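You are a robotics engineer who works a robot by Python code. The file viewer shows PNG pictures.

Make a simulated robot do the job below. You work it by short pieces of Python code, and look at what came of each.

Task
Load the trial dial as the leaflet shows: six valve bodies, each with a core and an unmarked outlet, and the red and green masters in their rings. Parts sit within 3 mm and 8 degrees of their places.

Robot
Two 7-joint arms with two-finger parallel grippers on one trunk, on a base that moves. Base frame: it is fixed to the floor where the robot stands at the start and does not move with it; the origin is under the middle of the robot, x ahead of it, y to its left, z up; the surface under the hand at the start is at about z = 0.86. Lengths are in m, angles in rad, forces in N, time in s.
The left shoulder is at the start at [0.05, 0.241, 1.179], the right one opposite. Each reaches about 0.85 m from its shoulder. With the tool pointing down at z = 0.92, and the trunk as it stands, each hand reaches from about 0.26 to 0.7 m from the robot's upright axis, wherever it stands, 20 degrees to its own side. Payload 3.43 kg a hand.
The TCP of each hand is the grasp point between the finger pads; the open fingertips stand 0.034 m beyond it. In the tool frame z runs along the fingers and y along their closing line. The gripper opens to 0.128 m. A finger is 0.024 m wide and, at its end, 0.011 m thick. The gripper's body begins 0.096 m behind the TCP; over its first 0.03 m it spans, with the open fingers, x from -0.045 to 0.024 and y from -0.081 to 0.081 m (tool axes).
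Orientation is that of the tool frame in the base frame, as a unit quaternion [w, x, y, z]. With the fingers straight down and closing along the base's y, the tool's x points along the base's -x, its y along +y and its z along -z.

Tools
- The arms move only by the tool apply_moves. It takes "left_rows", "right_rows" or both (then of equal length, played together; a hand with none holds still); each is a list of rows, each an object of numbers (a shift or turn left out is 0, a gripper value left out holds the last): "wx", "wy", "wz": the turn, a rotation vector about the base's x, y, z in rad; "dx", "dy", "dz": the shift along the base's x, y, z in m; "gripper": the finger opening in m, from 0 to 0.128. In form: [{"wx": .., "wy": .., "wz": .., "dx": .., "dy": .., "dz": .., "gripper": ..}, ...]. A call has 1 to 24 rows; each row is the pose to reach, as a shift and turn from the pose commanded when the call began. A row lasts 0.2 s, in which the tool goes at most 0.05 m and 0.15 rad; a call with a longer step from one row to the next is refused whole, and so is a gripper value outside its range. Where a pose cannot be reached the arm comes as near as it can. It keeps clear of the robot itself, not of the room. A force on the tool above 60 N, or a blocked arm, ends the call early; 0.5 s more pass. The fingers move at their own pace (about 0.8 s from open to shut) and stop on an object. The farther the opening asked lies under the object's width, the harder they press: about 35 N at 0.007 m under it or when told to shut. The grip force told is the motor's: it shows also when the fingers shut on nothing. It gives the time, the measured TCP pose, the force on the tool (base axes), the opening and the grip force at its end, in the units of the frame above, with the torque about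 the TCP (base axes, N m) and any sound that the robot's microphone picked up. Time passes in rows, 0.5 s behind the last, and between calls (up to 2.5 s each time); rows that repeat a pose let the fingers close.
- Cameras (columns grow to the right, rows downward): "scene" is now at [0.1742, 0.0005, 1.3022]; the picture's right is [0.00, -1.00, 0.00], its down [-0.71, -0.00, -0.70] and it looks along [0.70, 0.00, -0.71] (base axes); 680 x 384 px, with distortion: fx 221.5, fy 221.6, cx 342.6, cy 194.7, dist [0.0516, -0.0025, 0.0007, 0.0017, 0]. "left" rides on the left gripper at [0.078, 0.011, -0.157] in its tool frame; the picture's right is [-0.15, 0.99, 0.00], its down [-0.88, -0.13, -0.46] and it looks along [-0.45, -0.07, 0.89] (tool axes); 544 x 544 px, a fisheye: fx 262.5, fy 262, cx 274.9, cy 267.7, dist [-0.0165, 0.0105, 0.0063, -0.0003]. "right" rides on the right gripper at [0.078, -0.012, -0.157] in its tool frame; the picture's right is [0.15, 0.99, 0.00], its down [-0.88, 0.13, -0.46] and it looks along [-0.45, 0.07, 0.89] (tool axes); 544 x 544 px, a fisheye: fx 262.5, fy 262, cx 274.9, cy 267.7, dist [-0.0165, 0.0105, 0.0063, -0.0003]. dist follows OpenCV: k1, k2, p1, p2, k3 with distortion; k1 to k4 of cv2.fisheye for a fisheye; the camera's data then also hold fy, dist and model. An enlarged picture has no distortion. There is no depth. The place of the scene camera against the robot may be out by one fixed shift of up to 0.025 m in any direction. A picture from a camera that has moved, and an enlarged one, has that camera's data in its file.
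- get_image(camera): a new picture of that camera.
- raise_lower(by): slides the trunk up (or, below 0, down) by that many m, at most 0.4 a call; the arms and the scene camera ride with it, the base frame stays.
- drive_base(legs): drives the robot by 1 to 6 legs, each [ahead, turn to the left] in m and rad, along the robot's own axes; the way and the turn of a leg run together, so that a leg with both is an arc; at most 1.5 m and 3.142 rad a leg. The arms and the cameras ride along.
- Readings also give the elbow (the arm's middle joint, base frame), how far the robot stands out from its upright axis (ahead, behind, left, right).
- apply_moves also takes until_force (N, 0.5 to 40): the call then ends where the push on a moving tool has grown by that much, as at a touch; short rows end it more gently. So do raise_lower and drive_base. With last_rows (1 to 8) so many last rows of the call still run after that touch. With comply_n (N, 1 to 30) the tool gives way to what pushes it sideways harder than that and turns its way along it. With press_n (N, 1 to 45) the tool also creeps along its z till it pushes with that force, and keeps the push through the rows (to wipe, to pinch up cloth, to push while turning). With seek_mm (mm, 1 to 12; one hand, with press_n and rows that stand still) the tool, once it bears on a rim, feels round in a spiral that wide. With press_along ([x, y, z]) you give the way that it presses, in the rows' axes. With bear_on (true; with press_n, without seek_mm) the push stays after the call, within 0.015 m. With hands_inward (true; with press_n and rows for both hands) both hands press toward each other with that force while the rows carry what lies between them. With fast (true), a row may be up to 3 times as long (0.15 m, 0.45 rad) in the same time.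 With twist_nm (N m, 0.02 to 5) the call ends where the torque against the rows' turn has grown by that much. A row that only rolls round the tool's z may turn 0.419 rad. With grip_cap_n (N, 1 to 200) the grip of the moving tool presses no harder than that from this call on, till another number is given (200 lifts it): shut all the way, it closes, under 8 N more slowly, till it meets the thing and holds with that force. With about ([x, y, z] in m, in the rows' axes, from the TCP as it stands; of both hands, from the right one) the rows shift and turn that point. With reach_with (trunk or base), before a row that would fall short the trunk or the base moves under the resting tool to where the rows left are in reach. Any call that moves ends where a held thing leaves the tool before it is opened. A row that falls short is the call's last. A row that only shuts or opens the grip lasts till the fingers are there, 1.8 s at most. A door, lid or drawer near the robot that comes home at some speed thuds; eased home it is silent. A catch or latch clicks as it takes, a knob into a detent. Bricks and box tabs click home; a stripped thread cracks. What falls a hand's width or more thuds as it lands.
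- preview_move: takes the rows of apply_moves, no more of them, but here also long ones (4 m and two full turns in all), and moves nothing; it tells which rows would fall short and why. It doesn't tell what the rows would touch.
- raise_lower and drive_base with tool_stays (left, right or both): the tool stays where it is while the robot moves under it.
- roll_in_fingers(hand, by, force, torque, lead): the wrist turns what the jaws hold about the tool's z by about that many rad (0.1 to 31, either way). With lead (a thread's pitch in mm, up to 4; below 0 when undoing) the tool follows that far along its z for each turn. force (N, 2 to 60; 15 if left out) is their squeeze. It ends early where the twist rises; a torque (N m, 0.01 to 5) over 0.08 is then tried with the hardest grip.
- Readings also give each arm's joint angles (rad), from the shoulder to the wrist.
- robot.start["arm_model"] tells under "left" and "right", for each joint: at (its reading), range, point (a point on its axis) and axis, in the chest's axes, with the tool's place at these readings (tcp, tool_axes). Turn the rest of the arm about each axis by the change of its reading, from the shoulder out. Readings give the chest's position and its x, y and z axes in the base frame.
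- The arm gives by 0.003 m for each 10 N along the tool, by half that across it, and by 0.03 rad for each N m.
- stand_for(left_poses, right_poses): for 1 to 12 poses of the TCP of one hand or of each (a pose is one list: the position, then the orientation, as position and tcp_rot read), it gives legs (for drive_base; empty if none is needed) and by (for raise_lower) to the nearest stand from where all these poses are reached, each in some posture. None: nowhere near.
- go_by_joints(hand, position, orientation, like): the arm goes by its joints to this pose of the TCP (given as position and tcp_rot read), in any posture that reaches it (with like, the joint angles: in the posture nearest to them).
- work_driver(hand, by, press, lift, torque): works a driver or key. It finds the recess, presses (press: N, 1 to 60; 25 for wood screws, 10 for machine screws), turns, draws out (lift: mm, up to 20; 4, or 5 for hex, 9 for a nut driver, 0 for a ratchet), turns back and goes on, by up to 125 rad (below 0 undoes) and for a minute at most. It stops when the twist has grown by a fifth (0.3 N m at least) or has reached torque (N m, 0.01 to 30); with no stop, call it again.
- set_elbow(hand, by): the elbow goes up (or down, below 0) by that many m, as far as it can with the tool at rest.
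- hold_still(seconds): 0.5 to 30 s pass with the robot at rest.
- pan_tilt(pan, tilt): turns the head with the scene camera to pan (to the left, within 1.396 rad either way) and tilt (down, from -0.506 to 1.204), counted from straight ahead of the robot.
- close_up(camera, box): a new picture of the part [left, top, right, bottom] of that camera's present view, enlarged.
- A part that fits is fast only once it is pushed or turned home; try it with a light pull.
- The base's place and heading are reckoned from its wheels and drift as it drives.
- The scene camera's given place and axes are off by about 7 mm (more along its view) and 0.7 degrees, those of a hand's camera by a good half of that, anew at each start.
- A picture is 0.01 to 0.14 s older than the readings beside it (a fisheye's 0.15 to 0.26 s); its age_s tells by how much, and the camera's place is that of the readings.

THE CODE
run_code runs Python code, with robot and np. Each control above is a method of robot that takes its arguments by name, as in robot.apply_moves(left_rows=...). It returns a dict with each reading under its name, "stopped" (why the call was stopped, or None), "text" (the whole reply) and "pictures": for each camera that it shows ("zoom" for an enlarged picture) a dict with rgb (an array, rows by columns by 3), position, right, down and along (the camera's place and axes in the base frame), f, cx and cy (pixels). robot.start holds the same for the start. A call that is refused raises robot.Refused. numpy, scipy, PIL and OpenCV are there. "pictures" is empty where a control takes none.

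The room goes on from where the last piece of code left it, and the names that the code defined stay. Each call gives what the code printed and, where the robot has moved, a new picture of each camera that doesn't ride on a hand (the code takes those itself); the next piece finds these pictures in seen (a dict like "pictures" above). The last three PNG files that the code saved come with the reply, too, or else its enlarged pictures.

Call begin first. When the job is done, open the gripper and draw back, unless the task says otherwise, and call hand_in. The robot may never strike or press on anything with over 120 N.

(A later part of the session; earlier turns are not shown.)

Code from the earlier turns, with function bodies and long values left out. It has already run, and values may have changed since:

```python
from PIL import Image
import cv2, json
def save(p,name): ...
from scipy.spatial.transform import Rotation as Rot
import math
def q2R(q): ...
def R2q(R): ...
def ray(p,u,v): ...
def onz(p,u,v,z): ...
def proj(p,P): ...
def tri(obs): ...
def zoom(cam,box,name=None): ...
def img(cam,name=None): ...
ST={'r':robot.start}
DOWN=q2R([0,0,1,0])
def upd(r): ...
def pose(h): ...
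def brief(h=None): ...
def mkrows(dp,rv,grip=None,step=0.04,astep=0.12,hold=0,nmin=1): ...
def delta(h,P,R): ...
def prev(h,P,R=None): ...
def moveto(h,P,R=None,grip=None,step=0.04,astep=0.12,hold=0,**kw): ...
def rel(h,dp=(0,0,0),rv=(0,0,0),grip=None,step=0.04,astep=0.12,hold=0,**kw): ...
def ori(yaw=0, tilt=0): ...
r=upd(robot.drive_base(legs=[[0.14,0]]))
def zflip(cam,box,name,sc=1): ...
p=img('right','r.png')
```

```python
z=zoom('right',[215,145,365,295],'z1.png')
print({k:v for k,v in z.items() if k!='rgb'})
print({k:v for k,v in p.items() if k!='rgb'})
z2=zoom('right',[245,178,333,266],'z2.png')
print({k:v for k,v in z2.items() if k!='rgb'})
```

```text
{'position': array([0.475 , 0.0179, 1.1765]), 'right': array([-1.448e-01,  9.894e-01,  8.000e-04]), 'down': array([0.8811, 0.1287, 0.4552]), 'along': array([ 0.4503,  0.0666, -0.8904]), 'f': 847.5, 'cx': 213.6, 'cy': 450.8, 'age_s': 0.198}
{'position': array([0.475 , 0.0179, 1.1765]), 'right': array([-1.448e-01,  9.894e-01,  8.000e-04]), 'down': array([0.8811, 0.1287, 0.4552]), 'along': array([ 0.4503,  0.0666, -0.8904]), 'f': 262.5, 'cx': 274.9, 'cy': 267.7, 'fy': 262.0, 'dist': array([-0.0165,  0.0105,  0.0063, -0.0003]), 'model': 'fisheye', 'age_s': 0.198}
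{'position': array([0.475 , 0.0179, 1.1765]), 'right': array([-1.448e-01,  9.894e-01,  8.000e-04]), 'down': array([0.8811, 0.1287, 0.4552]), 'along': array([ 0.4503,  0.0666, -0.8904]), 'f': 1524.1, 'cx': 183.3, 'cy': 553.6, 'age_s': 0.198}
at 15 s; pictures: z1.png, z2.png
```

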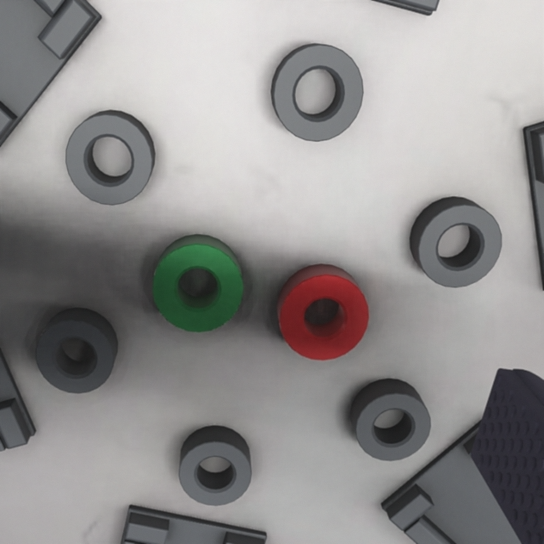

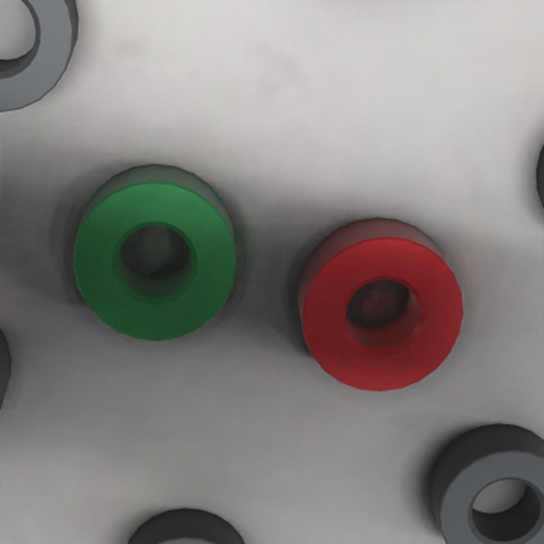

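```python
def zoom_at(cam,P,half=48,base=None,name=None):
    b=base if base is not None else img(cam)
    u,v=proj(b,P)[0]
    W=b['rgb'].shape[1];H=b['rgb'].shape[0]
    u=min(max(u,half),W-half);v=min(max(v,half),H-half)
    z=zoom(cam,[round(u-half),round(v-half),round(u+half),round(v+half)],name)
    if cam in('left','right'):
        z['tp'],z['tR']=pose(cam); z['cam']=cam
    return z
g0=onz(z2,155,260,0.905); r0=onz(z2,382,315,0.905); print(g0,r0)
C0=(g0+r0)/2
CAL={'right':[], 'left':[]}
poses=[([0.55,0.03,1.02],0,0),([0.52,0.03,0.975],0,0),([0.56,0.07,1.06],0,0),([0.52,-0.02,1.0],0,0),([0.53,0.03,1.0],40,0),([0.52,0.04,1.0],85,0),([0.52,0.04,1.0],130,0),([0.53,0.03,1.0],60,0),([0.53,0.03,1.0],0,0),([0.53,0.02,1.0],-45,0),([0.53,0.03,1.0],0,25),([0.55,0.03,1.0],0,-15)]
for P,y,t in poses:
    R=ori(y,t)
    tx=prev('right',P,R)
    if 'every row' not in tx: print(P,y,t,tx); continue
    moveto('right',P,R,hold=2); brief('right')
    b=img('right')
    z=zoom_at('right',C0,70,b); CAL['right'].append(z)
def montage(ims,name,cols=4,size=None):
    ims=[np.array(i['rgb'] if isinstance(i,dict) else i) for i in ims]
    if size: ims=[cv2.resize(i,(size,int(size*i.shape[0]/i.shape[1])),interpolation=cv2.INTER_AREA) for i in ims]
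    h=max(i.shape[0] for i in ims);w=max(i.shape[1] for i in ims)
    rows=math.ceil(len(ims)/cols)
    M=np.zeros((rows*h,cols*w,3),np.uint8)
    for k,i in enumerate(ims): M[(k//cols)*h:(k//cols)*h+i.shape[0],(k%cols)*w:(k%cols)*w+i.shape[1]]=i
    Image.fromarray(M).save(name)
montage(CAL['right'],'m.png',4,300)
```

```text
[0.55362536 0.0244053  0.905     ] [0.55786666 0.06743678 0.905     ]
right [0.5525 0.0293 1.02  ] rv [0.5 0.  0.1] F [0.3, 0.1, -0.4] T [0.01, 0.0, 0.02] gap 0.1281 gf 0.1 j [ 1.8   0.14 -1.6   1.58 -1.34  1.57 -1.71] stop None
right [0.52   0.0292 0.975 ] rv [-0.2 -0.1  0.2] F [0.1, -0.1, 0.3] T [0.01, 0.0, -0.04] gap 0.1281 gf 0.0 j [ 1.74  0.15 -1.65  1.72 -1.41  1.5  -1.59] stop None
right [0.5614 0.0715 1.0594] rv [ 0.3  0.2 -0.3] F [-0.1, -0.9, 0.2] T [0.0, 0.07, 0.03] gap 0.1281 gf 0.1 j [ 1.85 -0.01 -1.54  1.36 -1.3   1.65 -1.75] stop None
right [ 0.5196 -0.0205  1.0017] rv [-0.1 -0.1  0.1] F [-0.7, -0.4, -0.6] T [0.02, 0.01, 0.03] gap 0.1281 gf 0.0 j [ 1.79  0.31 -1.62  1.84 -1.36  1.54 -1.63] stop None
right [0.5302 0.0289 0.9994] rv [ 0.   0.2 40.2] F [0.3, -0.3, -0.4] T [-0.01, 0.01, -0.01] gap 0.1281 gf 0.0 j [ 1.74  0.15 -1.57  1.67 -1.4   1.58 -2.33] stop None
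right [0.5193 0.0388 0.998 ] rv [ 0.  -0.1 82.3] F [0.2, 0.0, -0.9] T [0.02, -0.02, -0.01] gap 0.1281 gf 0.0 j [ 1.57  0.11 -1.4   1.68 -1.55  1.74 -3.01] stop None
[0.52, 0.04, 1.0] 130 0 right hand would fall short: row 1, 2, 3, 4 (row 1: joint 7 at its end (1 is at the shoulder); short by 0.001 m and 0.209 rad; another posture of the arm reaches the last pose; with reach_with the robot looks for a place from which the rows are in reach)
right [0.5296 0.0309 1.0007] rv [ 0.1 -0.2 60.3] F [0.0, -0.7, -1.0] T [0.04, 0.03, 0.01] gap 0.1281 gf 0.1 j [ 1.58  0.14 -1.4   1.67 -1.55  1.74 -2.66] stop None
right [0.5306 0.0284 1.0001] rv [-0.2  0.2 -0.1] F [0.4, 0.0, -0.2] T [0.01, -0.02, -0.05] gap 0.1281 gf 0.1 j [ 1.59  0.14 -1.41  1.66 -1.53  1.74 -1.61] stop None
right [0.5306 0.0193 1.0015] rv [ -0.1  -0.2 -45. ] F [1.0, 0.1, -0.9] T [0.02, -0.02, 0.0] gap 0.1281 gf 0.0 j [ 1.6   0.17 -1.42  1.7  -1.53  1.73 -0.82] stop None
right [0.5294 0.0294 0.9996] rv [  0.5 -24.8   0.2] F [0.2, 0.8, 0.5] T [-0.01, 0.0, 0.01] gap 0.1281 gf 0.1 j [ 1.7   0.14 -1.56  2.   -1.86  1.66 -1.3 ] stop None
right [0.5478 0.0324 0.9986] rv [ 0.  14.9  0.2] F [0.0, 0.6, -0.6] T [0.0, -0.02, 0.02] gap 0.1281 gf 0.1 j [ 1.58  0.07 -1.42  1.33 -1.34  1.79 -1.84] stop None
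at 32 s; pictures: scene, m.png
```

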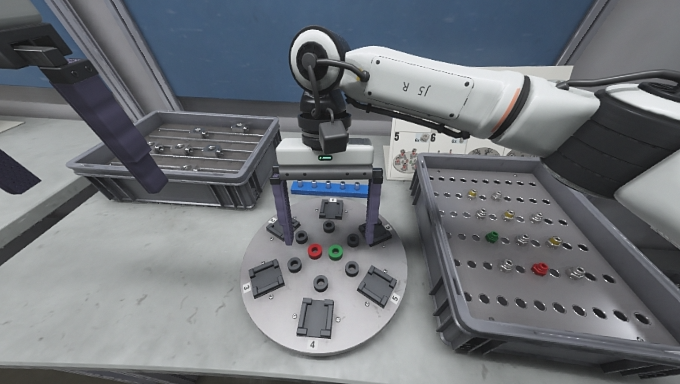

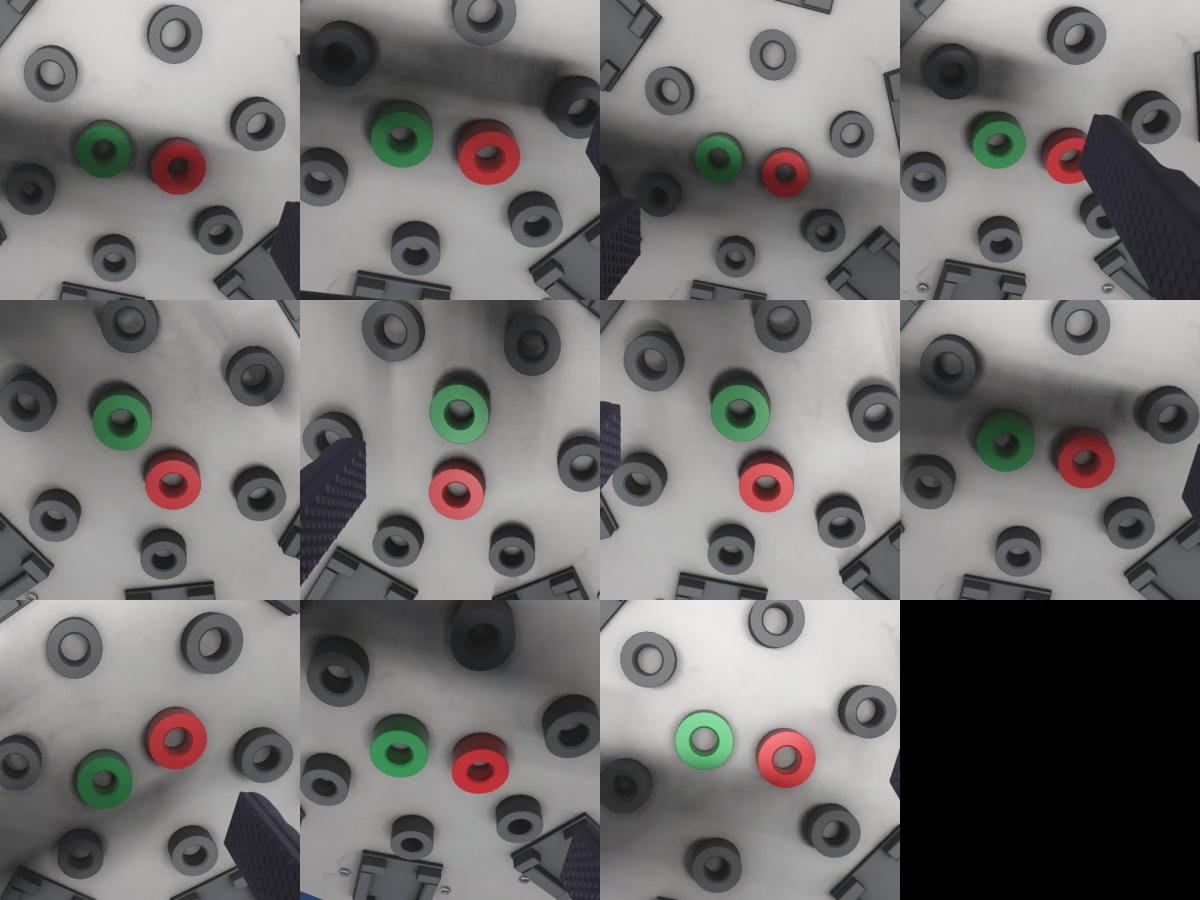

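```python
from scipy.optimize import least_squares, minimize
from scipy import ndimage as ndi
def pproj(p,P):
    P=np.asarray(P,float)-p['position']
    z=P@p['along']
    return np.stack([p['cx']+p['f']*(P@p['right'])/z,p['cy']+p['f']*(P@p['down'])/z],-1)
def samp(I,uv):
    return np.stack([ndi.map_coordinates(I[...,c],[uv[...,1],uv[...,0]],order=1,mode='nearest') for c in range(3)],-1)
def fitcircle(p,c,R,win=0.002,iters=3,fixR=False,n=72,thr=4):
    I=cv2.GaussianBlur(p['rgb'].astype(np.float32),(0,0),0.8)
    c=np.array(c,float); a=np.linspace(0,2*np.pi,n,endpoint=False)
    D=np.stack([np.cos(a),np.sin(a),0*a],1)
    for it in range(iters):
        w=win/(1+it); t=np.linspace(-w,w,41)
        P=c+D[:,None,:]*(R+t)[None,:,None]
        S=samp(I,pproj(p,P))
        G=np.linalg.norm(np.gradient(S,axis=1),axis=2)/(t[1]-t[0])*0.0003
        k=G[:,1:-1].argmax(1)+1; i=np.arange(n)
        g0,g1,g2=G[i,k-1],G[i,k],G[i,k+1]
        off=np.clip(0.5*(g0-g2)/np.minimum(g0-2*g1+g2,-1e-9),-1,1)
        rr=R+t[k]+off*(t[1]-t[0]); ok=g1>thr
        Q=(c+D*rr[:,None])[ok,:2]
        f=lambda x: np.linalg.norm(Q-x[:2],axis=1)-(R if fixR else x[2])
        s=least_squares(f,[c[0],c[1],R],loss='cauchy',f_scale=0.00015,x_scale=0.001)
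        c[:2]=s.x[:2]
        if not fixR: R=s.x[2]
    return c,R,float(np.mean(np.abs(s.fun)<0.0003)*ok.mean())
def colmask(I,col):
    I=I.astype(float)
    if col=='r': return (I[...,0]-np.maximum(I[...,1],I[...,2])>40)
    return (I[...,1]-np.maximum(I[...,0],I[...,2])>18)
def ringobs(z,col,zz=0.905):
    m=colmask(z['rgb'],col); m=ndi.binary_opening(m,iterations=2); m=ndi.binary_fill_holes(m)
    lab,n=ndi.label(m); k=np.argmax(ndi.sum(m,lab,range(1,n+1)))+1
    v,u=ndi.center_of_mass(lab==k)
    c=onz(z,u,v,zz)
    best=None
    for d in (0,0.0015,0.003):
        dirn=c-z['position'];dirn[2]=0;dirn/=np.linalg.norm(dirn)
        cc,R,q=fitcircle(z,c+d*dirn,0.0152,win=0.002)
        if best is None or q>best[2]: best=(cc,R,q)
    return best
OB=[]
for i,z in enumerate(CAL['right']):
    for j,col in enumerate('gr'):
        c,R,q=ringobs(z,col); uv=pproj(z,c)
        print(i,col,c.round(4),round(R,5),round(q,2))
        if q>0.6: OB.append((z,j,uv,R))
```

```text
0 g [0.5542 0.0223 0.905 ] 0.01462 0.9
0 r [0.5576 0.0652 0.905 ] 0.01475 0.96
1 g [0.5545 0.0232 0.905 ] 0.01474 0.92
1 r [0.5579 0.0663 0.905 ] 0.01471 0.99
2 g [0.5545 0.0217 0.905 ] 0.01457 0.96
2 r [0.5581 0.0647 0.905 ] 0.01463 0.96
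3 g [0.5548 0.0247 0.905 ] 0.01463 0.9
3 r [0.5583 0.0673 0.905 ] 0.01453 0.71
4 g [0.5557 0.0232 0.905 ] 0.0148 0.96
4 r [0.5592 0.0665 0.905 ] 0.01478 0.89
5 g [0.5547 0.0221 0.905 ] 0.01479 0.94
5 r [0.5584 0.0652 0.905 ] 0.01474 0.96
6 g [0.5539 0.023  0.905 ] 0.0147 0.97
6 r [0.5575 0.0659 0.905 ] 0.01465 0.96
7 g [0.5541 0.0242 0.905 ] 0.01479 0.86
7 r [0.5577 0.0673 0.905 ] 0.01474 0.97
8 g [0.5551 0.0238 0.905 ] 0.01474 0.97
8 r [0.5589 0.0669 0.905 ] 0.01469 0.96
9 g [0.5547 0.022  0.905 ] 0.01474 0.97
9 r [0.5581 0.065  0.905 ] 0.01472 1.0
10 g [0.553  0.0235 0.905 ] 0.01464 0.89
10 r [0.5564 0.0667 0.905 ] 0.01468 0.96
at 32 s; pictures: none, as the robot has not moved
```

```python
def corr(p,x):
    # x: camera shift (tool axes) and turn (tool axes)
    q=dict(p); tR=p['tR']
    q['position']=p['position']+tR.apply(x[:3])
    dR=Rot.from_rotvec(tR.apply(x[3:6]))
    for k in('right','down','along'): q[k]=dR.apply(p[k])
    return q
def ba(OB,extra=None):
    def f(x):
        res=[]
        for z,j,uv,R in OB:
            q=corr(z,x[:6]); P=np.array([x[6+2*j],x[7+2*j],x[10]])
            d=np.linalg.norm(P-q['position'])
            res+=list((pproj(q,P)-uv)*d/z['f']/0.0007)
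            # size
            Rr=R*(q['position'][2]-x[10])/(z['position'][2]-0.905)
            res.append((Rr-x[11])/0.00006)
        res+=list(x[:3]/0.003)+list(x[3:6]/0.006)
        return np.array(res)
    s=least_squares(f,[0,0,0,0,0,0,0.554,0.023,0.558,0.066,0.905,0.0147],x_scale=0.001)
    cov=np.linalg.inv(s.jac.T@s.jac)
    return s,np.sqrt(np.diag(cov))
s,sd=ba(OB); print(s.x.round(4)); print(sd.round(4)); print((s.fun[:-6].reshape(-1,3)*[.7,.7,.06]).round(2))
for z in CAL['right']:
    print(z['tR'].inv().apply(z['position']-z['tp']).round(4), z['tR'].inv().apply(z['along']).round(4))
```

```text
[-2.000e-03 -4.000e-04  1.800e-03 -3.600e-03 -0.000e+00  8.300e-03
  5.543e-01  2.280e-02  5.582e-01  6.490e-02  9.088e-01  1.440e-02]
[0.001  0.0012 0.0013 0.0043 0.0034 0.0043 0.0003 0.0003 0.0004 0.0004
 0.0011 0.0001]
[[ 0.71 -0.15 -0.05]
 [ 0.75 -0.03  0.07]
 [ 0.12  0.56 -0.  ]
 [ 0.09  0.61 -0.03]
 [ 0.32 -0.55 -0.07]
 [ 0.26 -0.56 -0.01]
 [-0.16 -0.5  -0.07]
 [ 0.21 -0.43 -0.17]
 [ 0.68 -1.05  0.1 ]
 [ 0.5  -1.1   0.08]
 [-0.1   0.29  0.09]
 [-0.05  0.3   0.03]
 [-0.59 -0.12 -0.01]
 [-0.51  0.04 -0.05]
 [-1.02  0.27  0.09]
 [-1.09  0.21  0.03]
 [-0.38 -0.09  0.04]
 [-0.52 -0.21 -0.01]
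 [ 0.82  0.72  0.03]
 [ 0.71  0.75  0.01]
 [-0.37  0.72 -0.07]
 [-0.5   0.8  -0.03]]
[ 0.077  -0.0117 -0.156 ] [-0.451   0.0639  0.8902]
[ 0.0764 -0.0109 -0.1555] [-0.4495  0.0661  0.8908]
[ 0.0784 -0.0108 -0.1555] [-0.4518  0.0649  0.8897]
[ 0.0757 -0.0118 -0.1545] [-0.4516  0.0661  0.8898]
[ 0.0764 -0.0107 -0.1569] [-0.4512  0.0654  0.8901]
[ 0.0769 -0.0118 -0.1574] [-0.4513  0.0655  0.8899]
[ 0.0767 -0.0125 -0.1563] [-0.4506  0.0654  0.8904]
[ 0.0769 -0.0103 -0.1562] [-0.4511  0.0687  0.8898]
[ 0.0776 -0.0108 -0.155 ] [-0.4512  0.0669  0.89  ]
[ 0.0771 -0.0111 -0.1554] [-0.4511  0.0642  0.8902]
[ 0.0765 -0.0114 -0.1565] [-0.4513  0.0657  0.8899]
at 32 s; pictures: none, as the robot has not moved
```

```python
CMD={h:list(pose(h)) for h in('left','right')}
NF={'left':1,'right':1}
MOUNT={}
def mount_from(views):
    t=np.mean([z['tR'].inv().apply(z['position']-z['tp']) for z in views],0)
    Rm=Rot.from_matrix([z['tR'].inv().as_matrix()@np.stack([z['right'],z['down'],z['along']],1) for z in views]).mean()
    return t,Rm
NOM={'right':mount_from(CAL['right'])}
x=s.x
MOUNT['right']=(NOM['right'][0]+x[:3],Rot.from_rotvec(x[3:6])*NOM['right'][1])
LOG=[]
def fuse(h,reset=False):
    p,R=pose(h); c,Rc=CMD[h]
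    e=p-c; er=(R*Rc.inv()).as_rotvec()
    LOG.append((h,e,er))
    if reset or np.linalg.norm(e)>0.004 or np.linalg.norm(er)>0.02:
        if not reset: print('  resync',h,(e*1000).round(1),np.degrees(er).round(1))
        CMD[h]=[p,R]; NF[h]=1; return
    NF[h]+=1; a=max(1/NF[h],0.15)
    CMD[h]=[c+a*e,Rot.from_rotvec(a*er)*Rc]
def send(h,dp,rv,grip=None,step=0.04,astep=0.12,hold=0,**kw):
    dp=np.array(dp,float); rv=np.array(rv,float)
    r=upd(robot.apply_moves(**{h+'_rows':mkrows(dp,rv,grip,step,astep,hold)},**kw))
    CMD[h]=[CMD[h][0]+dp,Rot.from_rotvec(rv)*CMD[h][1]]
    if r['stopped']: print('STOP',r['stopped'])
    fuse(h,reset=bool(r['stopped']))
    return r
def delta(h,P,R):
    p0,R0=CMD[h]
    return (np.zeros(3) if P is None else np.array(P,float)-p0),(np.zeros(3) if R is None else (R*R0.inv()).as_rotvec())
def moveto(h,P,R=None,grip=None,step=0.04,astep=0.12,hold=0,**kw):
    dp,rv=delta(h,P,R)
    n=len(mkrows(dp,rv,grip,step,astep,hold))
    if n>24:
        k=math.ceil(n/22)
        r=send(h,dp/k,rv/k,grip,step,astep,0,**kw)
        if r['stopped']: return r
        return moveto(h,P,R,grip,step,astep,hold,**kw)
    return send(h,dp,rv,grip,step,astep,hold,**kw)
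def rel(h,dp=(0,0,0),rv=(0,0,0),**kw): return send(h,dp,rv,**kw)
def grip(h,w,n=1,**kw):
    return upd(robot.apply_moves(**{h+'_rows':[{'gripper':float(w)}]*n},**kw))
def recam(z,h,tp=None,tR=None):
    q=dict(z); q['raw']={k:z[k] for k in('position','right','down','along')} if 'raw' not in z else z['raw']
    tp=CMD[h][0] if tp is None else tp; tR=CMD[h][1] if tR is None else tR
    t,Rm=MOUNT[h]; M=(tR*Rm).as_matrix()
    q.update(position=tp+tR.apply(t),right=M[:,0],down=M[:,1],along=M[:,2],tp=np.array(tp),tR=tR,cam=h)
    return q
FISH={'f':262.5,'fy':262.0,'cx':274.9,'cy':267.7,'dist':np.array([-0.0165,0.0105,0.0063,-0.0003]),'model':'fisheye','position':0,'right':0,'down':0,'along':0}
def look(h,P,half=46,name=None):
    b=recam(FISH,h); u,v=proj(b,P)[0]
    u=min(max(u,half),544-half);v=min(max(v,half),544-half)
    z=zoom(h,[round(u-half),round(v-half),round(u+half),round(v+half)],name)
    z=recam(z,h); z['rp'],z['rR']=pose(h); z['gap']=ST['r'][h+'_finger_gap']
    return z
def T(h,v): return CMD[h][0]+CMD[h][1].apply(v)
def mark(z,Ps,col=(255,255,0),im=None,r=3):
    im=z['rgb'].copy() if im is None else im
    for u,v in pproj(z,np.atleast_2d(Ps)):
        cv2.drawMarker(im,(int(round(u)),int(round(v))),col,cv2.MARKER_CROSS,2*r+3,1)
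    return im
moveto('right',[0.56,0.03,1.03],ori(0,0),hold=1)
FG=[]
for w in (0.06,0.025):
    grip('right',w); z=look('right',T('right',[0,0,0.03]),48); FG.append(z); g=z['gap']; print(g)
    im=mark(z,[T('right',[sx*0.012,sy*(g/2+d),0.034]) for sx in(-1,1) for sy in(-1,1) for d in (0,0.011)])
    Image.fromarray(im).resize((1088,1088),Image.BICUBIC).save('f%d.png'%len(FG))
```

```text
0.0596
0.0249
at 35 s; pictures: scene, f1.png, f2.png
```

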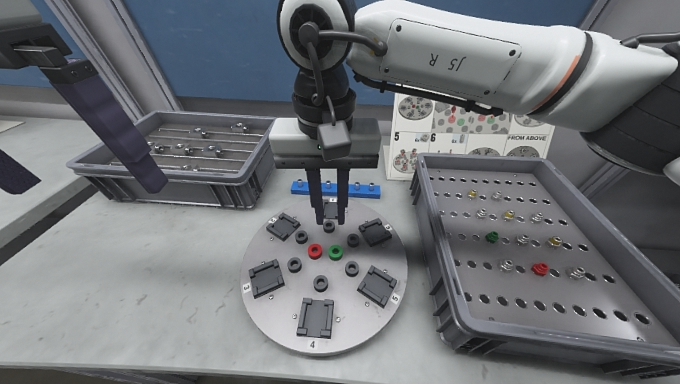

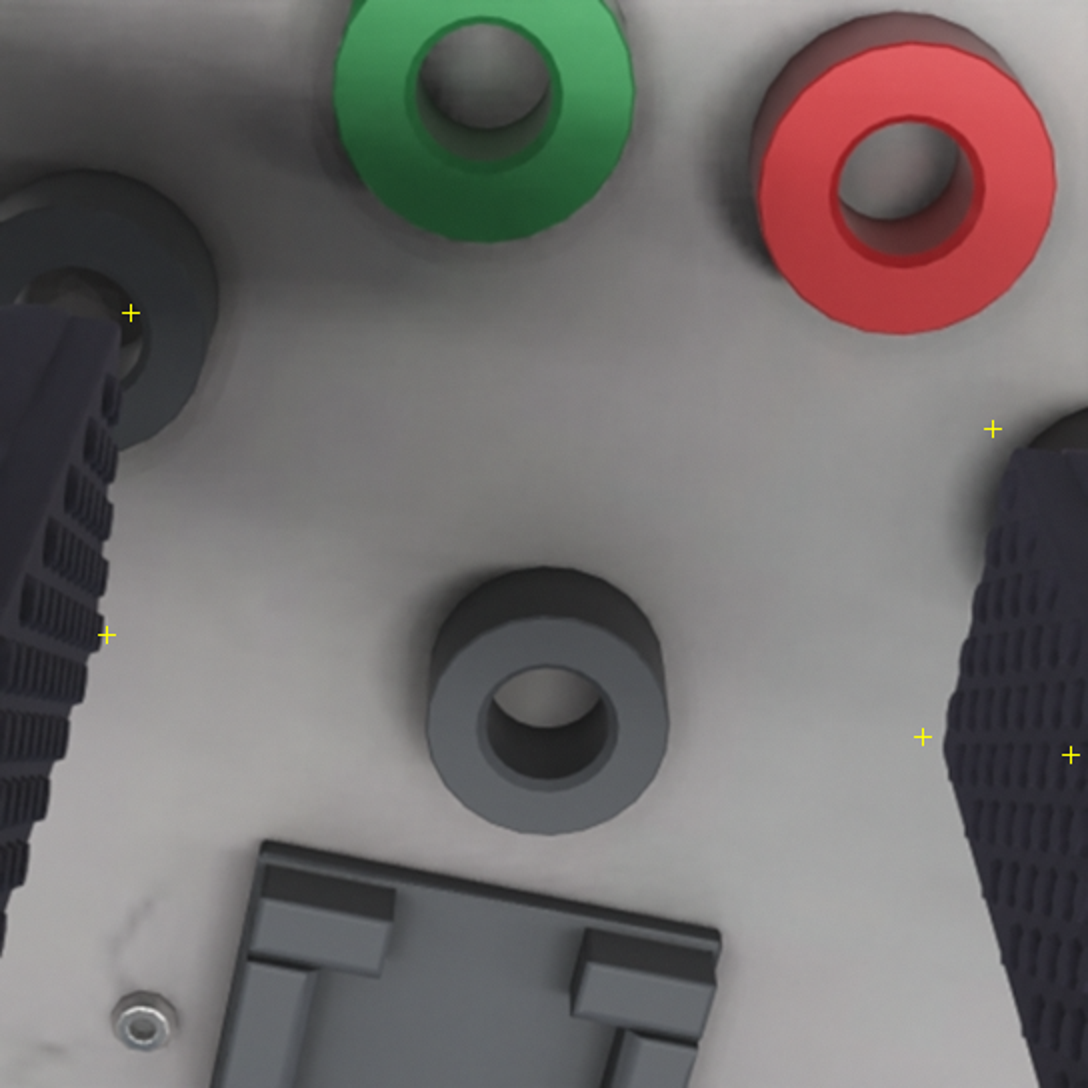

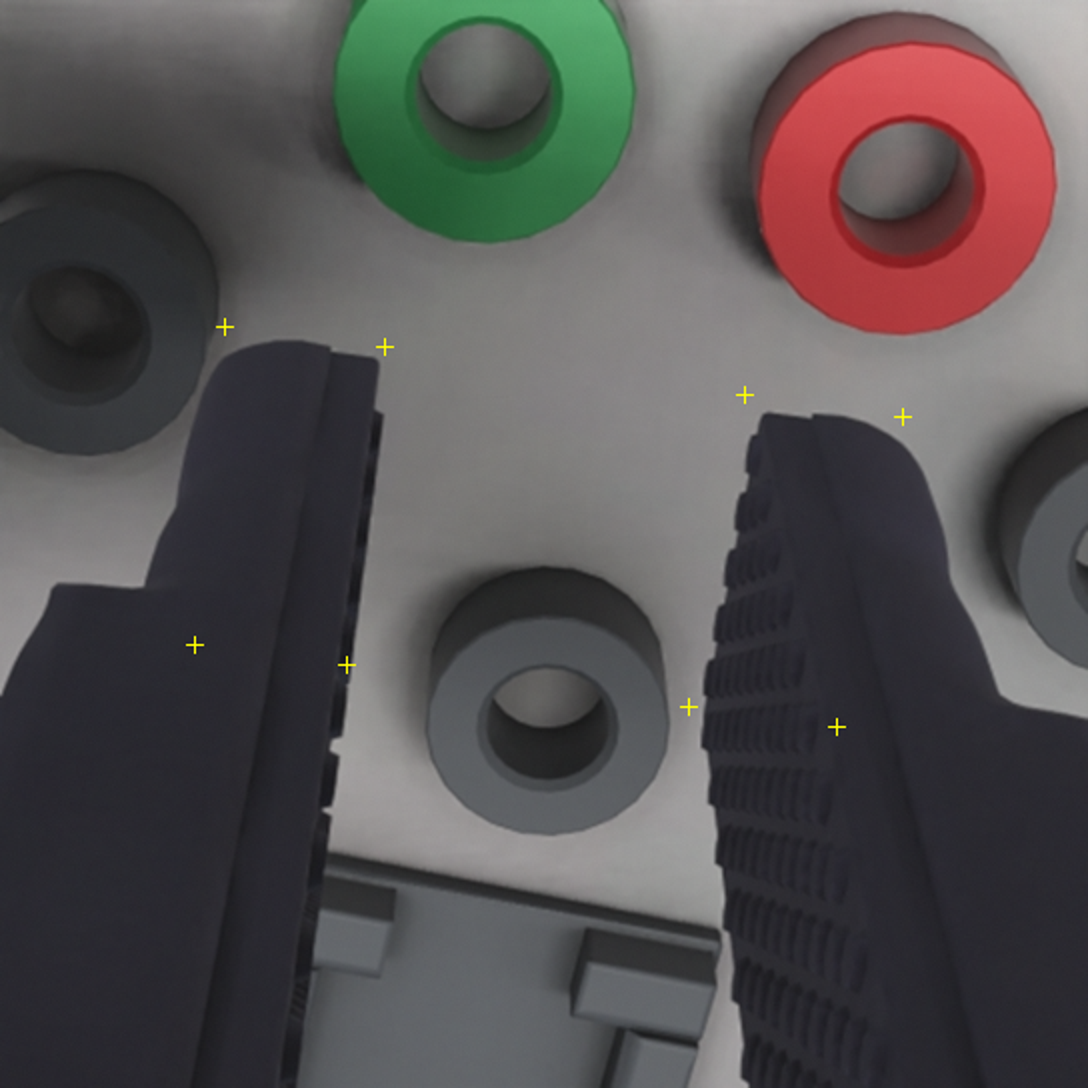

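```python
ZR=0.9088
CV=[corr(z,s.x[:6]) for z in CAL['right']]
cen=np.array([0.5563,0.0439,ZR]); yawD=math.degrees(math.atan2(-(s.x[8]-s.x[6]),s.x[9]-s.x[7])); print('yaw',yawD)
RING={}
offs=[]
for z in CV:
    g,_,q1=fitcircle(z,[s.x[6],s.x[7],ZR],0.0144); r_,_,q2=fitcircle(z,[s.x[8],s.x[9],ZR],0.0144)
    m=(g+r_)/2 if q2>0.8 else g+np.array([0.002,0.021,0]); offs.append(m-cen)
for k in range(6):
    a=math.radians(yawD+60*k); L=[]
    for z,o in zip(CV,offs):
        c0=cen+o+0.056*np.array([math.cos(a),math.sin(a),0])
        uv=pproj(z,c0)
        if not(50<uv[0]<494 and 50<uv[1]<494): continue
        c,R,q=fitcircle(z,c0,0.013,win=0.003)
        if q>0.6: L.append(list(c-o-cen)[:2]+[R])
    L=np.array(L); m=np.median(L,0)
    print(k+1,len(L),(m*1000).round(2),(L.std(0)*1000).round(2),'r',np.hypot(*m[:2]).round(5),'ang',round(math.degrees(math.atan2(m[1],m[0]))-60*k,2))
    RING[k+1]=cen+np.array([m[0],m[1],0])
RING['g']=np.array([s.x[6],s.x[7],ZR]);RING['r']=np.array([s.x[8],s.x[9],ZR])
grip('right',0.004)
moveto('right',RING['r']+[0,0,0.034+0.012],ori(-5,0),hold=1); brief('right')
r=rel('right',[0,0,-0.02],step=0.001,until_force=2.5); brief('right'); print(r['text'])
rel('right',[0,0,0.03])
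```

```text
yaw -5.262231046534084
1 3 [57.32 -6.89 12.44] [0.33 1.79 0.16] r 0.05773 ang -6.85
numpy/_core/fromnumeric.py:3860: RuntimeWarning: Mean of empty slice.
  return _methods._mean(a, axis=axis, dtype=dtype,
numpy/_core/_methods.py:144: RuntimeWarning: invalid value encountered in scalar divide
  ret = ret.dtype.type(ret / rcount)
numpy/_core/_methods.py:222: RuntimeWarning: Degrees of freedom <= 0 for slice
  ret = _var(a, axis=axis, dtype=dtype, out=out, ddof=ddof,
numpy/_core/_methods.py:180: RuntimeWarning: invalid value encountered in divide
  arrmean = um.true_divide(arrmean, div, out=arrmean,
numpy/_core/_methods.py:214: RuntimeWarning: invalid value encountered in scalar divide
  ret = ret.dtype.type(ret / rcount)
Traceback (most recent call last):
  File "code21", line 19, in <module>
    print(k+1,len(L),(m*1000).round(2),(L.std(0)*1000).round(2),'r',np.hypot(*m[:2]).round(5),'ang',round(math.degrees(math.atan2(m[1],m[0]))-60*k,2))
                                                                              ~^^^^
IndexError: invalid index to scalar variable.
at 35 s; pictures: none, as the robot has not moved
```

```python
def ortho(p,c,half=0.05,res=0.0002,yaw=0):
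    n=int(2*half/res); t=(np.arange(n)-n/2+0.5)*res
    a=math.radians(yaw); ex=np.array([math.cos(a),math.sin(a),0]); ey=np.array([-math.sin(a),math.cos(a),0])
    P=np.array(c)+(-t)[:,None,None]*ex+(-t)[None,:,None]*ey   # up = +x, left = +y
    uv=pproj(p,P).astype(np.float32)
    im=cv2.remap(p['rgb'],uv[...,0],uv[...,1],cv2.INTER_CUBIC)
    return im,P
def grid(im,res,step=0.01):
    im=im.copy(); n=im.shape[0]; k=step/res; ov=im.copy()
    for i in range(-int(n/2/k),int(n/2/k)+1):
        x=int(round(n/2-0.5+i*k)); col=(255,255,0) if i==0 else (0,200,255)
        cv2.line(ov,(x,0),(x,n),col,1); cv2.line(ov,(0,x),(n,x),col,1)
    return cv2.addWeighted(im,0.65,ov,0.35,0)
im,_=ortho(CV[2],cen+offs[2],0.085,0.0002,yawD); Image.fromarray(grid(im,0.0002)).save('o.png')
for k in range(6):
    a=math.radians(yawD+60*k); L=[]
    for z,o in zip(CV,offs):
        best=None
        for rad in (0.058,0.060,0.062):
            c0=cen+o+rad*np.array([math.cos(a),math.sin(a),0])
            uv=pproj(z,c0)
            if not(50<uv[0]<494 and 50<uv[1]<494): continue
            f=fitcircle(z,c0,0.0134,win=0.0015,thr=3)
            if best is None or f[2]>best[2]: best=f
        if best and best[2]>0.6: L.append(list(best[0]-o-cen)[:2]+[best[1]])
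    if not L: print(k+1,'none'); continue
    L=np.array(L); m=np.median(L,0)
    print(k+1,len(L),(m*1000).round(2),(L.std(0)*1000).round(2),'r',np.hypot(*m[:2]).round(5),'ang',round((math.degrees(math.atan2(m[1],m[0]))-60*k+180)%360-180,2))
    RING[k+1]=cen+np.array([m[0],m[1],0])
```

```text
1 10 [64.06 -5.91 12.95] [0.22 0.1  0.06] r 0.06433 ang -5.27
2 7 [37.19 52.64 12.91] [0.11 0.22 0.04] r 0.06446 ang -5.24
3 8 [-26.86  58.56  12.89] [0.16 0.15 0.04] r 0.06443 ang -5.36
4 8 [-64.04   5.94  13.02] [0.37 0.53 0.43] r 0.06431 ang -5.3
5 8 [-37.16 -52.54  13.  ] [0.17 0.63 0.62] r 0.06435 ang -5.27
6 6 [ 26.94 -58.52  12.92] [0.12 0.12 0.04] r 0.06442 ang -5.28
at 35 s; pictures: o.png
```

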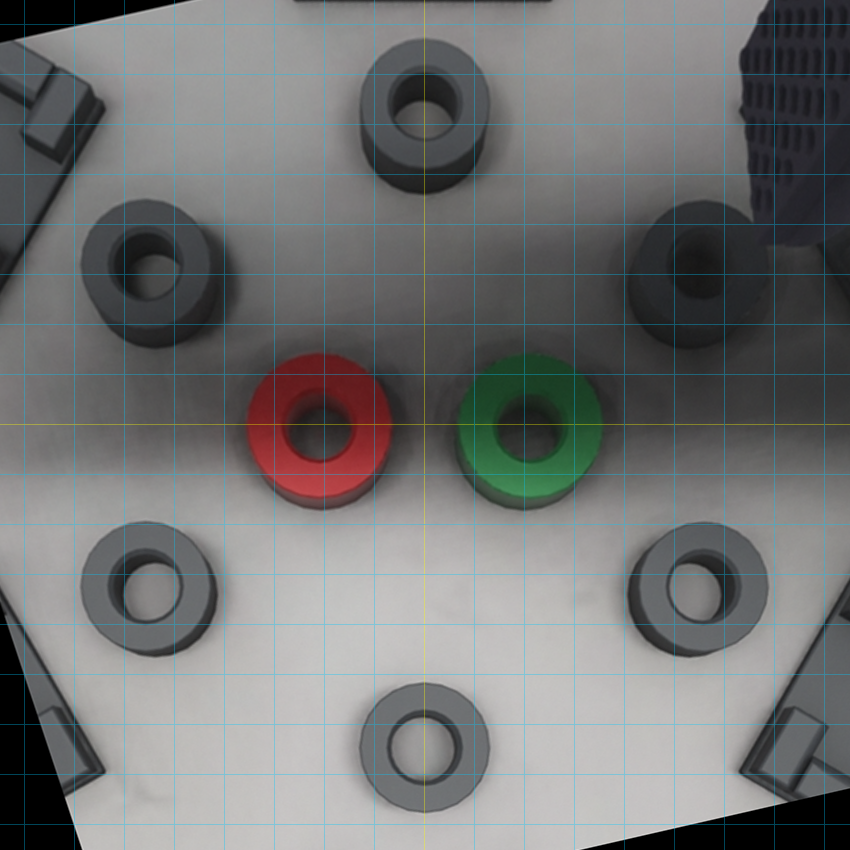

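```python
yawD=-5.28
RING['g']=np.array([s.x[6],s.x[7],ZR]);RING['r']=np.array([s.x[8],s.x[9],ZR])
grip('right',0.004)
moveto('right',RING['r']+[0,0,0.034+0.012],ori(yawD,0),hold=1); brief('right'); print(CMD['right'][0])
r=rel('right',[0,0,-0.02],step=0.001,until_force=2.5); brief('right'); print(r['text'])
z=look('right',T('right',[0,0,0.03]),48,'z1.png')
rel('right',[0,0,0.03]); brief('right')
```

```text
right [0.5608 0.0642 0.9552] rv [-0.3  0.2 -5.5] F [0.8, -0.7, -0.3] T [-0.01, -0.02, 0.0] gap 0.0033 gf 0.0 j [ 1.57  0.02 -1.52  1.45 -1.58  1.62 -1.62] stop None
[0.55906578 0.06464148 0.95493333]
STOP stopped in row 15 (right hand): the force on the tool changed by as much as was asked; the commanded pose now lies on the row's line, as far along as the tool got
right [0.5599 0.0657 0.9424] rv [-0.2  0.2 -5.4] F [1.0, 0.3, 0.1] T [-0.02, 0.0, 0.0] gap 0.0033 gf 0.1 j [ 1.55  0.02 -1.54  1.45 -1.59  1.6  -1.62] stop stopped in row 15 (right hand): the force on the tool changed by as much as was asked; the commanded pose now lies on the row's line, as far along as the tool got
time: 40.5
left_position: [0.5194, 0.2981, 1.1494]
left_tcp_rot: [-0.001, -0.001, 1.0, 0.001]
left_contact_force: [-0.8, 0.4, -0.7]
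left_torque: [-0.01, -0.02, -0.03]
left_finger_gap: 0.1282
left_gripper_force: 0.0
left_joint angles: [2.234, 1.059, -1.7, 1.869, 2.023, -1.902, 0.866]
left_elbow: [0.3212, 0.5054, 1.2774]
right_position: [0.5599, 0.0657, 0.9424]
right_tcp_rot: [-0.002, 0.047, 0.999, -0.002]
right_contact_force: [1.0, 0.3, 0.1]
right_torque: [-0.02, 0.0, 0.0]
right_finger_gap: 0.0033
right_gripper_force: 0.1
right_joint angles: [1.548, 0.021, -1.541, 1.452, -1.593, 1.602, -1.616]
right_elbow: [0.4957, -0.2269, 1.1708]
right joints allow a turn about the tool's z of: [4.538, -1.396]
trunk travel left (down, up): [-0.35, 0.052]
robot x, y, heading: [0.1411, -0.0029, 0.002]
stands out: [0.468, 0.28, 0.567, 0.294]
chest position: [0.1386, -0.0005, 1.1794]
chest axes: [[1.0, -0.0004, 0.0001], [0.0004, 1.0, 0.0], [-0.0001, 0.0, 1.0]]
head pan, tilt: [-0.002, 0.792]
stopped in row 15 (right hand): the force on the tool changed by as much as was asked; the commanded pose now lies on the row's line, as far along as the tool got
right [0.558  0.0649 0.9721] rv [-0.2  0.2 -5.4] F [0.2, -0.2, -0.2] T [0.0, 0.03, -0.01] gap 0.0033 gf 0.1 j [ 1.6   0.02 -1.5   1.46 -1.55  1.65 -1.61] stop None
at 41 s; pictures: scene, z1.png
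```

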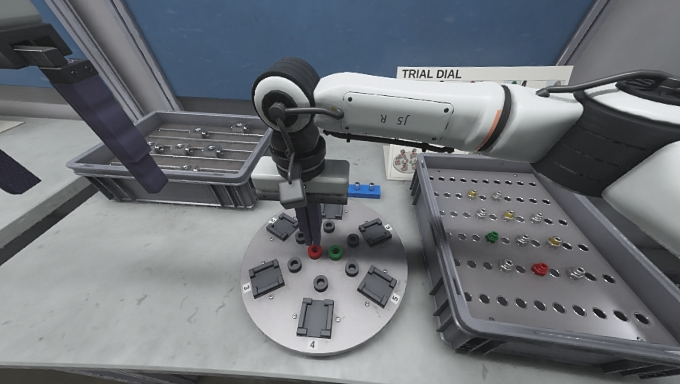

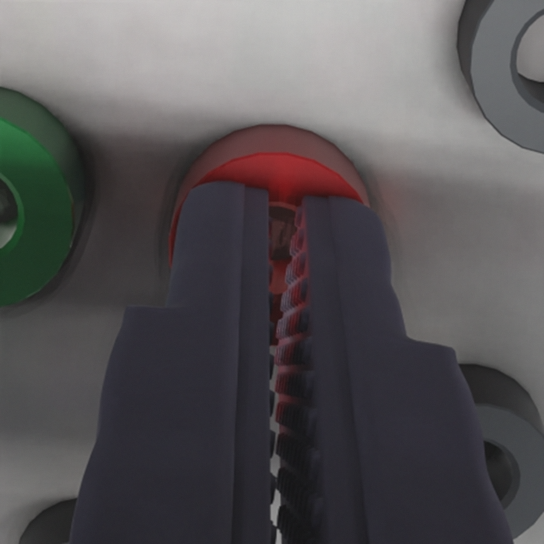

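```python
moveto('right',[0.56,0.05,1.06],ori(yawD,0),grip=0.11)
moveto('right',[0.60,-0.33,1.06],ori(yawD,0),hold=1); brief('right')
pa=recam(img('right','r.png'),'right')
za=look('right',[0.575,-0.325,0.95],105,'z1.png')
moveto('right',[0.66,-0.33,1.06],ori(yawD,0),hold=1); brief('right')
zb=look('right',[0.59,-0.325,0.95],115,'z2.png')
```

```text
right [ 0.6004 -0.3316  1.0598] rv [ 0.1 -0.3 -5.4] F [0.8, 0.3, 0.0] T [-0.01, -0.01, 0.01] gap 0.1102 gf 0.0 j [ 1.75  1.03 -1.43  1.69 -1.44  1.84 -2.37] stop None
right [ 0.6611 -0.3299  1.0595] rv [ 0.1 -0.1 -5.4] F [-0.7, -0.2, 0.0] T [0.0, -0.01, 0.01] gap 0.1102 gf 0.0 j [ 1.76  0.86 -1.48  1.39 -1.49  1.82 -2.5 ] stop None
at 46 s; pictures: scene, r.png, z1.png, z2.png
```

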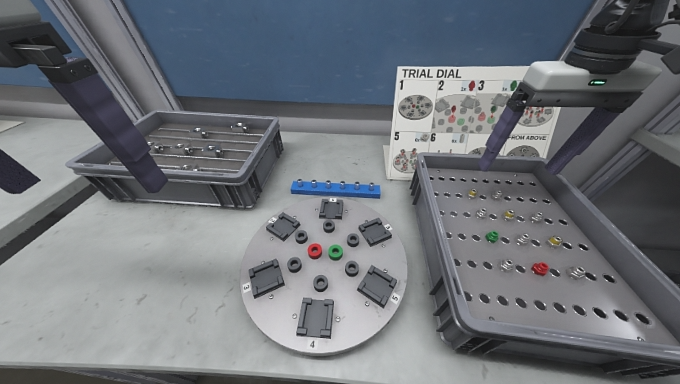

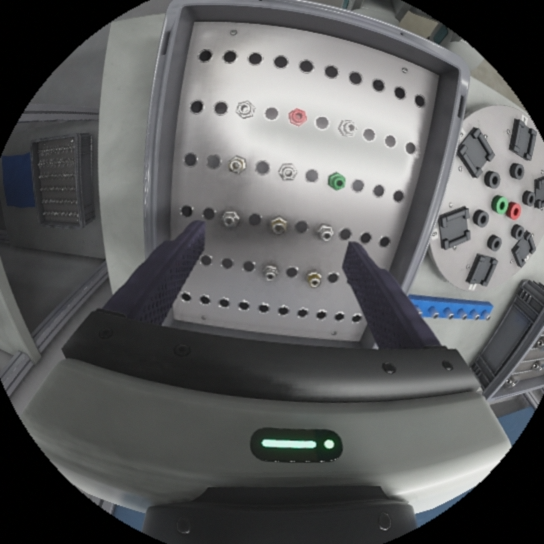

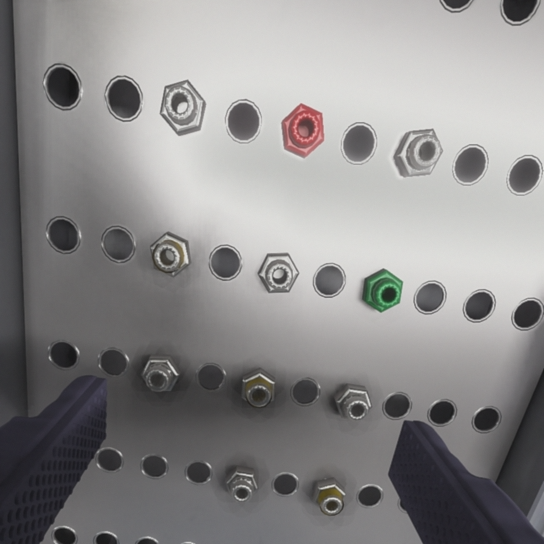

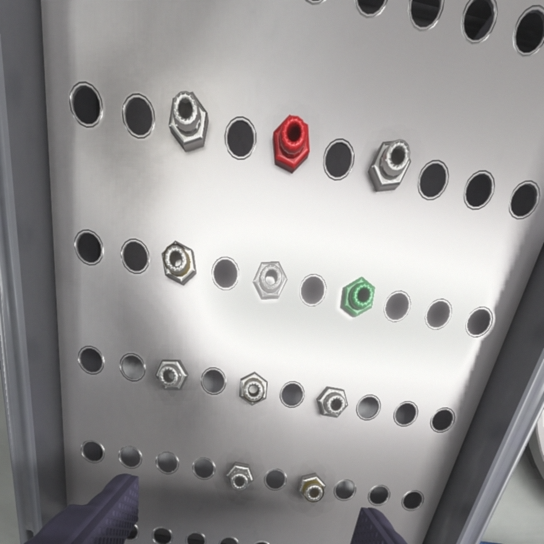

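```python
for a,b in [((243,121),(240,138)),((359,143),(339,159)),((225,262),(225,273)),((329,280),(313,289)),((211,377),(213,381)),((305,391),(292,394)),((286,484),(275,479))]:
    X,e=tri([(za,*a),(zb,*b)]); print('hole',X.round(4),np.round(e,4))
TOP={}
for n,a,b in [('o1',(180,104),(186,109)),('r',(304,129),(294,133)),('o2',(427,151),(398,156)),('o3',(279,276),(271,278)),('g',(389,294),(363,295)),('o4',(157,379),(169,376)),('o5',(356,409),(335,404)),('o6',(241,493),(239,478))]:
    X,e=tri([(za,*a),(zb,*b)]); print(n,X.round(4),np.round(e,4)); TOP[n]=X
```

```text
hole [ 0.4935 -0.3401  0.9491] [0.0011 0.0011]
hole [ 0.4992 -0.2904  0.9501] [0.001 0.001]
hole [ 0.549  -0.3463  0.9497] [0.0011 0.0011]
hole [ 0.5544 -0.297   0.9519] [0.0009 0.0009]
hole [ 0.6048 -0.3525  0.949 ] [0.0013 0.0013]
hole [ 0.6102 -0.3029  0.9485] [0.001 0.001]
hole [ 0.6659 -0.3089  0.9484] [0.0013 0.0013]
o1 [ 0.4911 -0.3644  0.9665] [0.001 0.001]
r [ 0.4972 -0.3155  0.9681] [0.0008 0.0008]
o2 [ 0.5023 -0.2657  0.967 ] [0.0011 0.0011]
o3 [ 0.5522 -0.3215  0.9656] [0.001 0.001]
g [ 0.5575 -0.2718  0.9662] [0.0012 0.0012]
o4 [ 0.602  -0.3773  0.965 ] [0.0008 0.0008]
o5 [ 0.613  -0.2785  0.9649] [0.0009 0.0009]
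o6 [ 0.6581 -0.3343  0.9749] [0.0009 0.0009]
at 46 s; pictures: none, as the robot has not moved
```

```python
def campose_tool(z):
    h=z['cam']; raw=z['raw']; t,Rm=NOM[h]
    tR=Rot.from_matrix(np.stack([raw['right'],raw['down'],raw['along']],1))*Rm.inv()
    return raw['position']-tR.apply(t),tR
for z in (za,zb):
    cp,cR=campose_tool(z)
    print('cmd',z['tp'].round(4),np.degrees((z['tR']*DOWN.inv()).as_rotvec()).round(2))
    print('read',z['rp'].round(4),np.degrees((z['rR']*DOWN.inv()).as_rotvec()).round(2))
    print('cam',cp.round(4),np.degrees((cR*DOWN.inv()).as_rotvec()).round(2))
for nm,f in [('read',lambda z:(z['rp'],z['rR'])),('cam',campose_tool)]:
    A=recam(za,'right',*f(za));B=recam(zb,'right',*f(zb))
    for a,b in [((243,121),(240,138)),((329,280),(313,289)),((286,484),(275,479))]:
        X,e=tri([(A,*a),(B,*b)]); print(nm,X.round(4),np.round(e,4))
for h,e,er in LOG: print((e*1000).round(1),np.degrees(er).round(2))
```

```text
cmd [ 0.6001 -0.3304  1.06  ] [ 0.03 -0.09 -5.31]
read [ 0.6004 -0.3316  1.0598] [ 0.11 -0.34 -5.39]
cam [ 0.5999 -0.3312  1.0599] [ 0.2  -0.29 -5.43]
cmd [ 0.6602 -0.33    1.0599] [ 0.02 -0.02 -5.3 ]
read [ 0.6611 -0.3299  1.0595] [ 0.11 -0.11 -5.39]
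cam [ 0.6621 -0.3293  1.059 ] [ 0.16 -0.17 -5.52]
read [ 0.4941 -0.3403  0.947 ] [0.0004 0.0004]
read [ 0.5554 -0.2971  0.9501] [0.0002 0.0002]
read [ 0.667  -0.3093  0.9481] [0.0006 0.0006]
cam [ 0.4926 -0.3396  0.9387] [0.0002 0.0002]
cam [ 0.5558 -0.2952  0.9425] [0.0002 0.0002]
cam [ 0.67   -0.3081  0.9415] [0.0006 0.0006]
[ 2.2 -0.4  0.6] [-0.11  0.   -0.34]
[ 2.6 -0.7  0.4] [-0.33  0.24 -0.22]
[0.8 1.1 7.5] [-0.11  0.16 -0.03]
[-1.9 -0.8 -0.3] [0. 0. 0.]
[-1.4  0.   1.6] [ 0.1  -0.35 -0.11]
[ 0.4 -1.6 -0.2] [ 0.1  -0.35 -0.11]
[ 1.1  0.1 -0.5] [ 0.11 -0.12 -0.11]
at 46 s; pictures: none, as the robot has not moved
```

```python
def best(z):
    cp,cR=campose_tool(z)
    tp=0.43*z['rp']+0.43*cp+0.14*z['cp0']
    tR=Rot.concatenate([z['rR'],cR,z['cR0']]).mean(weights=[.43,.43,.14])
    return recam(z,z['cam'],tp,tR)
def look(h,P,half=46,name=None):
    b=recam(FISH,h); u,v=proj(b,P)[0]
    u=min(max(u,half),544-half);v=min(max(v,half),544-half)
    z=zoom(h,[round(u-half),round(v-half),round(u+half),round(v+half)],name)
    z=recam(z,h); z['rp'],z['rR']=pose(h); z['gap']=ST['r'][h+'_finger_gap']; z['cp0']=z['tp']; z['cR0']=z['tR']
    return best(z)
for z in (za,zb): z['cp0']=z['tp']; z['cR0']=z['tR']
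za=best(za);zb=best(zb)
for a,b in [((243,121),(240,138)),((329,280),(313,289)),((286,484),(275,479)),((304,129),(294,133)),((389,294),(363,295))]:
    X,e=tri([(za,*a),(zb,*b)]); print(X.round(4),np.round(e,4))
moveto('right',[0.497,-0.315,1.02],ori(yawD,0),grip=0.05,hold=1); brief('right')
zc=look('right',[0.497,-0.315,0.955],46,'z1.png')
moveto('right',[0.575,-0.322,1.03],ori(yawD,0),hold=1); brief('right')
zd=look('right',[0.497,-0.315,0.955],46,'z2.png')
```

```text
[ 0.4934 -0.34    0.9437] [0.0004 0.0004]
[ 0.5555 -0.2963  0.9471] [0.0003 0.0003]
[ 0.6681 -0.3087  0.9453] [0.0007 0.0007]
[ 0.4971 -0.3149  0.9629] [0.0001 0.0001]
[ 0.5586 -0.2706  0.9616] [0.0006 0.0006]
right [ 0.4965 -0.3154  1.0202] rv [-0.3 -0.2 -5.4] F [0.0, -0.5, 0.9] T [0.01, -0.04, -0.02] gap 0.05 gf 0.0 j [ 1.69  1.27 -1.41  2.15 -1.4   1.78 -2.15] stop None
right [ 0.5746 -0.3228  1.0295] rv [-0.1 -0.1 -5.4] F [-0.4, -0.4, -0.1] T [-0.02, 0.0, 0.0] gap 0.05 gf 0.1 j [ 1.71  1.1  -1.46  1.83 -1.45  1.78 -2.3 ] stop None
at 49 s; pictures: scene, z1.png, z2.png
```

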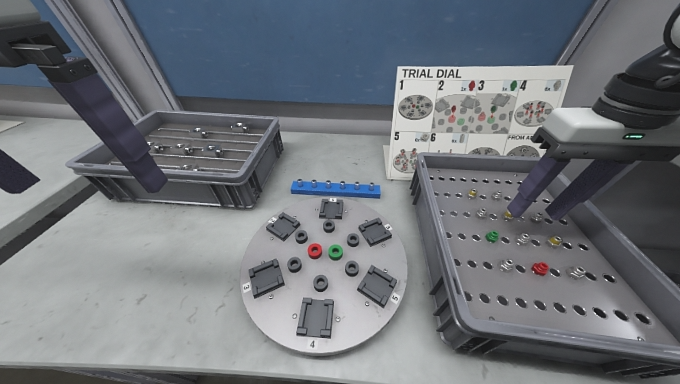

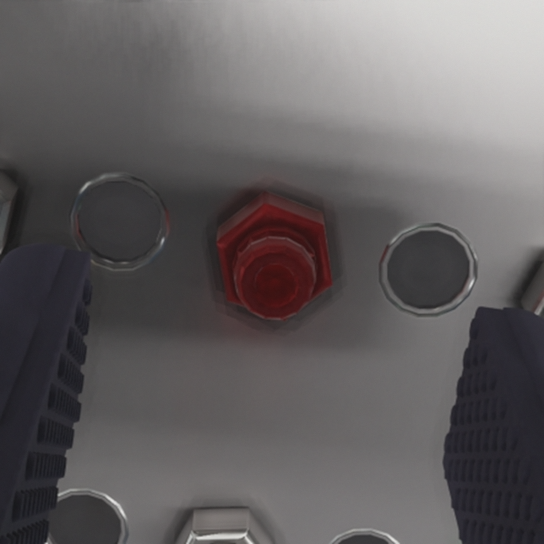

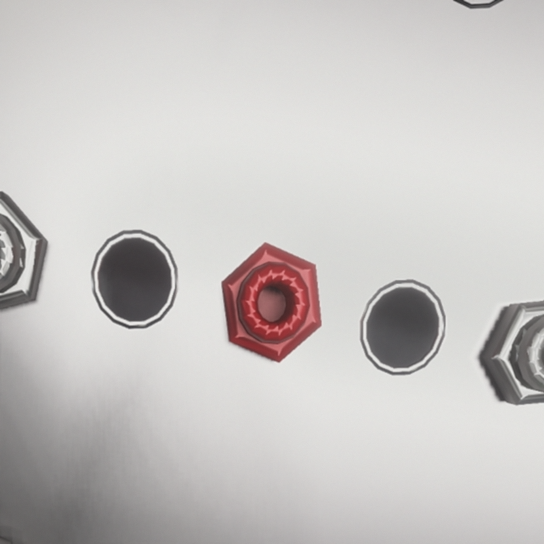

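```python
for a,b in [((120,221),(135,279)),((429,269),(403,327)),((276,283),(275,301)),((265,203),(265,243)),((217,243),(222,283)),((324,224),(316,264))]:
    X,e=tri([(zc,*a),(zd,*b)]); print(X.round(4),np.round(e,4))
ZP=0.946
im,_=ortho(zd,[0.497,-0.315,0.953],0.02,0.0001,0)
Image.fromarray(grid(im,0.0001,0.005)).save('o.png')
V=[(265,243),(316,264),(321,322),(279,362),(229,341),(222,283)]
V=np.array([onz(zd,*v,0.952) for v in V]); c=V.mean(0); print(c, np.linalg.norm(V-c,axis=1).round(4), np.degrees(np.arctan2((V-c)[:,1],(V-c)[:,0])).round(1)%60)
```

```text
[ 0.493  -0.3398  0.9413] [0. 0.]
[ 0.4987 -0.2891  0.9416] [0.0001 0.0001]
[ 0.4957 -0.3145  0.9603] [0. 0.]
[ 0.4865 -0.3165  0.9496] [0.0001 0.0001]
[ 0.4931 -0.3238  0.9501] [0.0001 0.0001]
[ 0.4894 -0.3072  0.9499] [0.0001 0.0001]
[ 0.49594464 -0.31462078  0.952     ] [0.0095 0.0098 0.0094 0.0097 0.0098 0.0095] [11.6 11.4 13.9 11.8 11.1 13.1]
at 49 s; pictures: o.png
```

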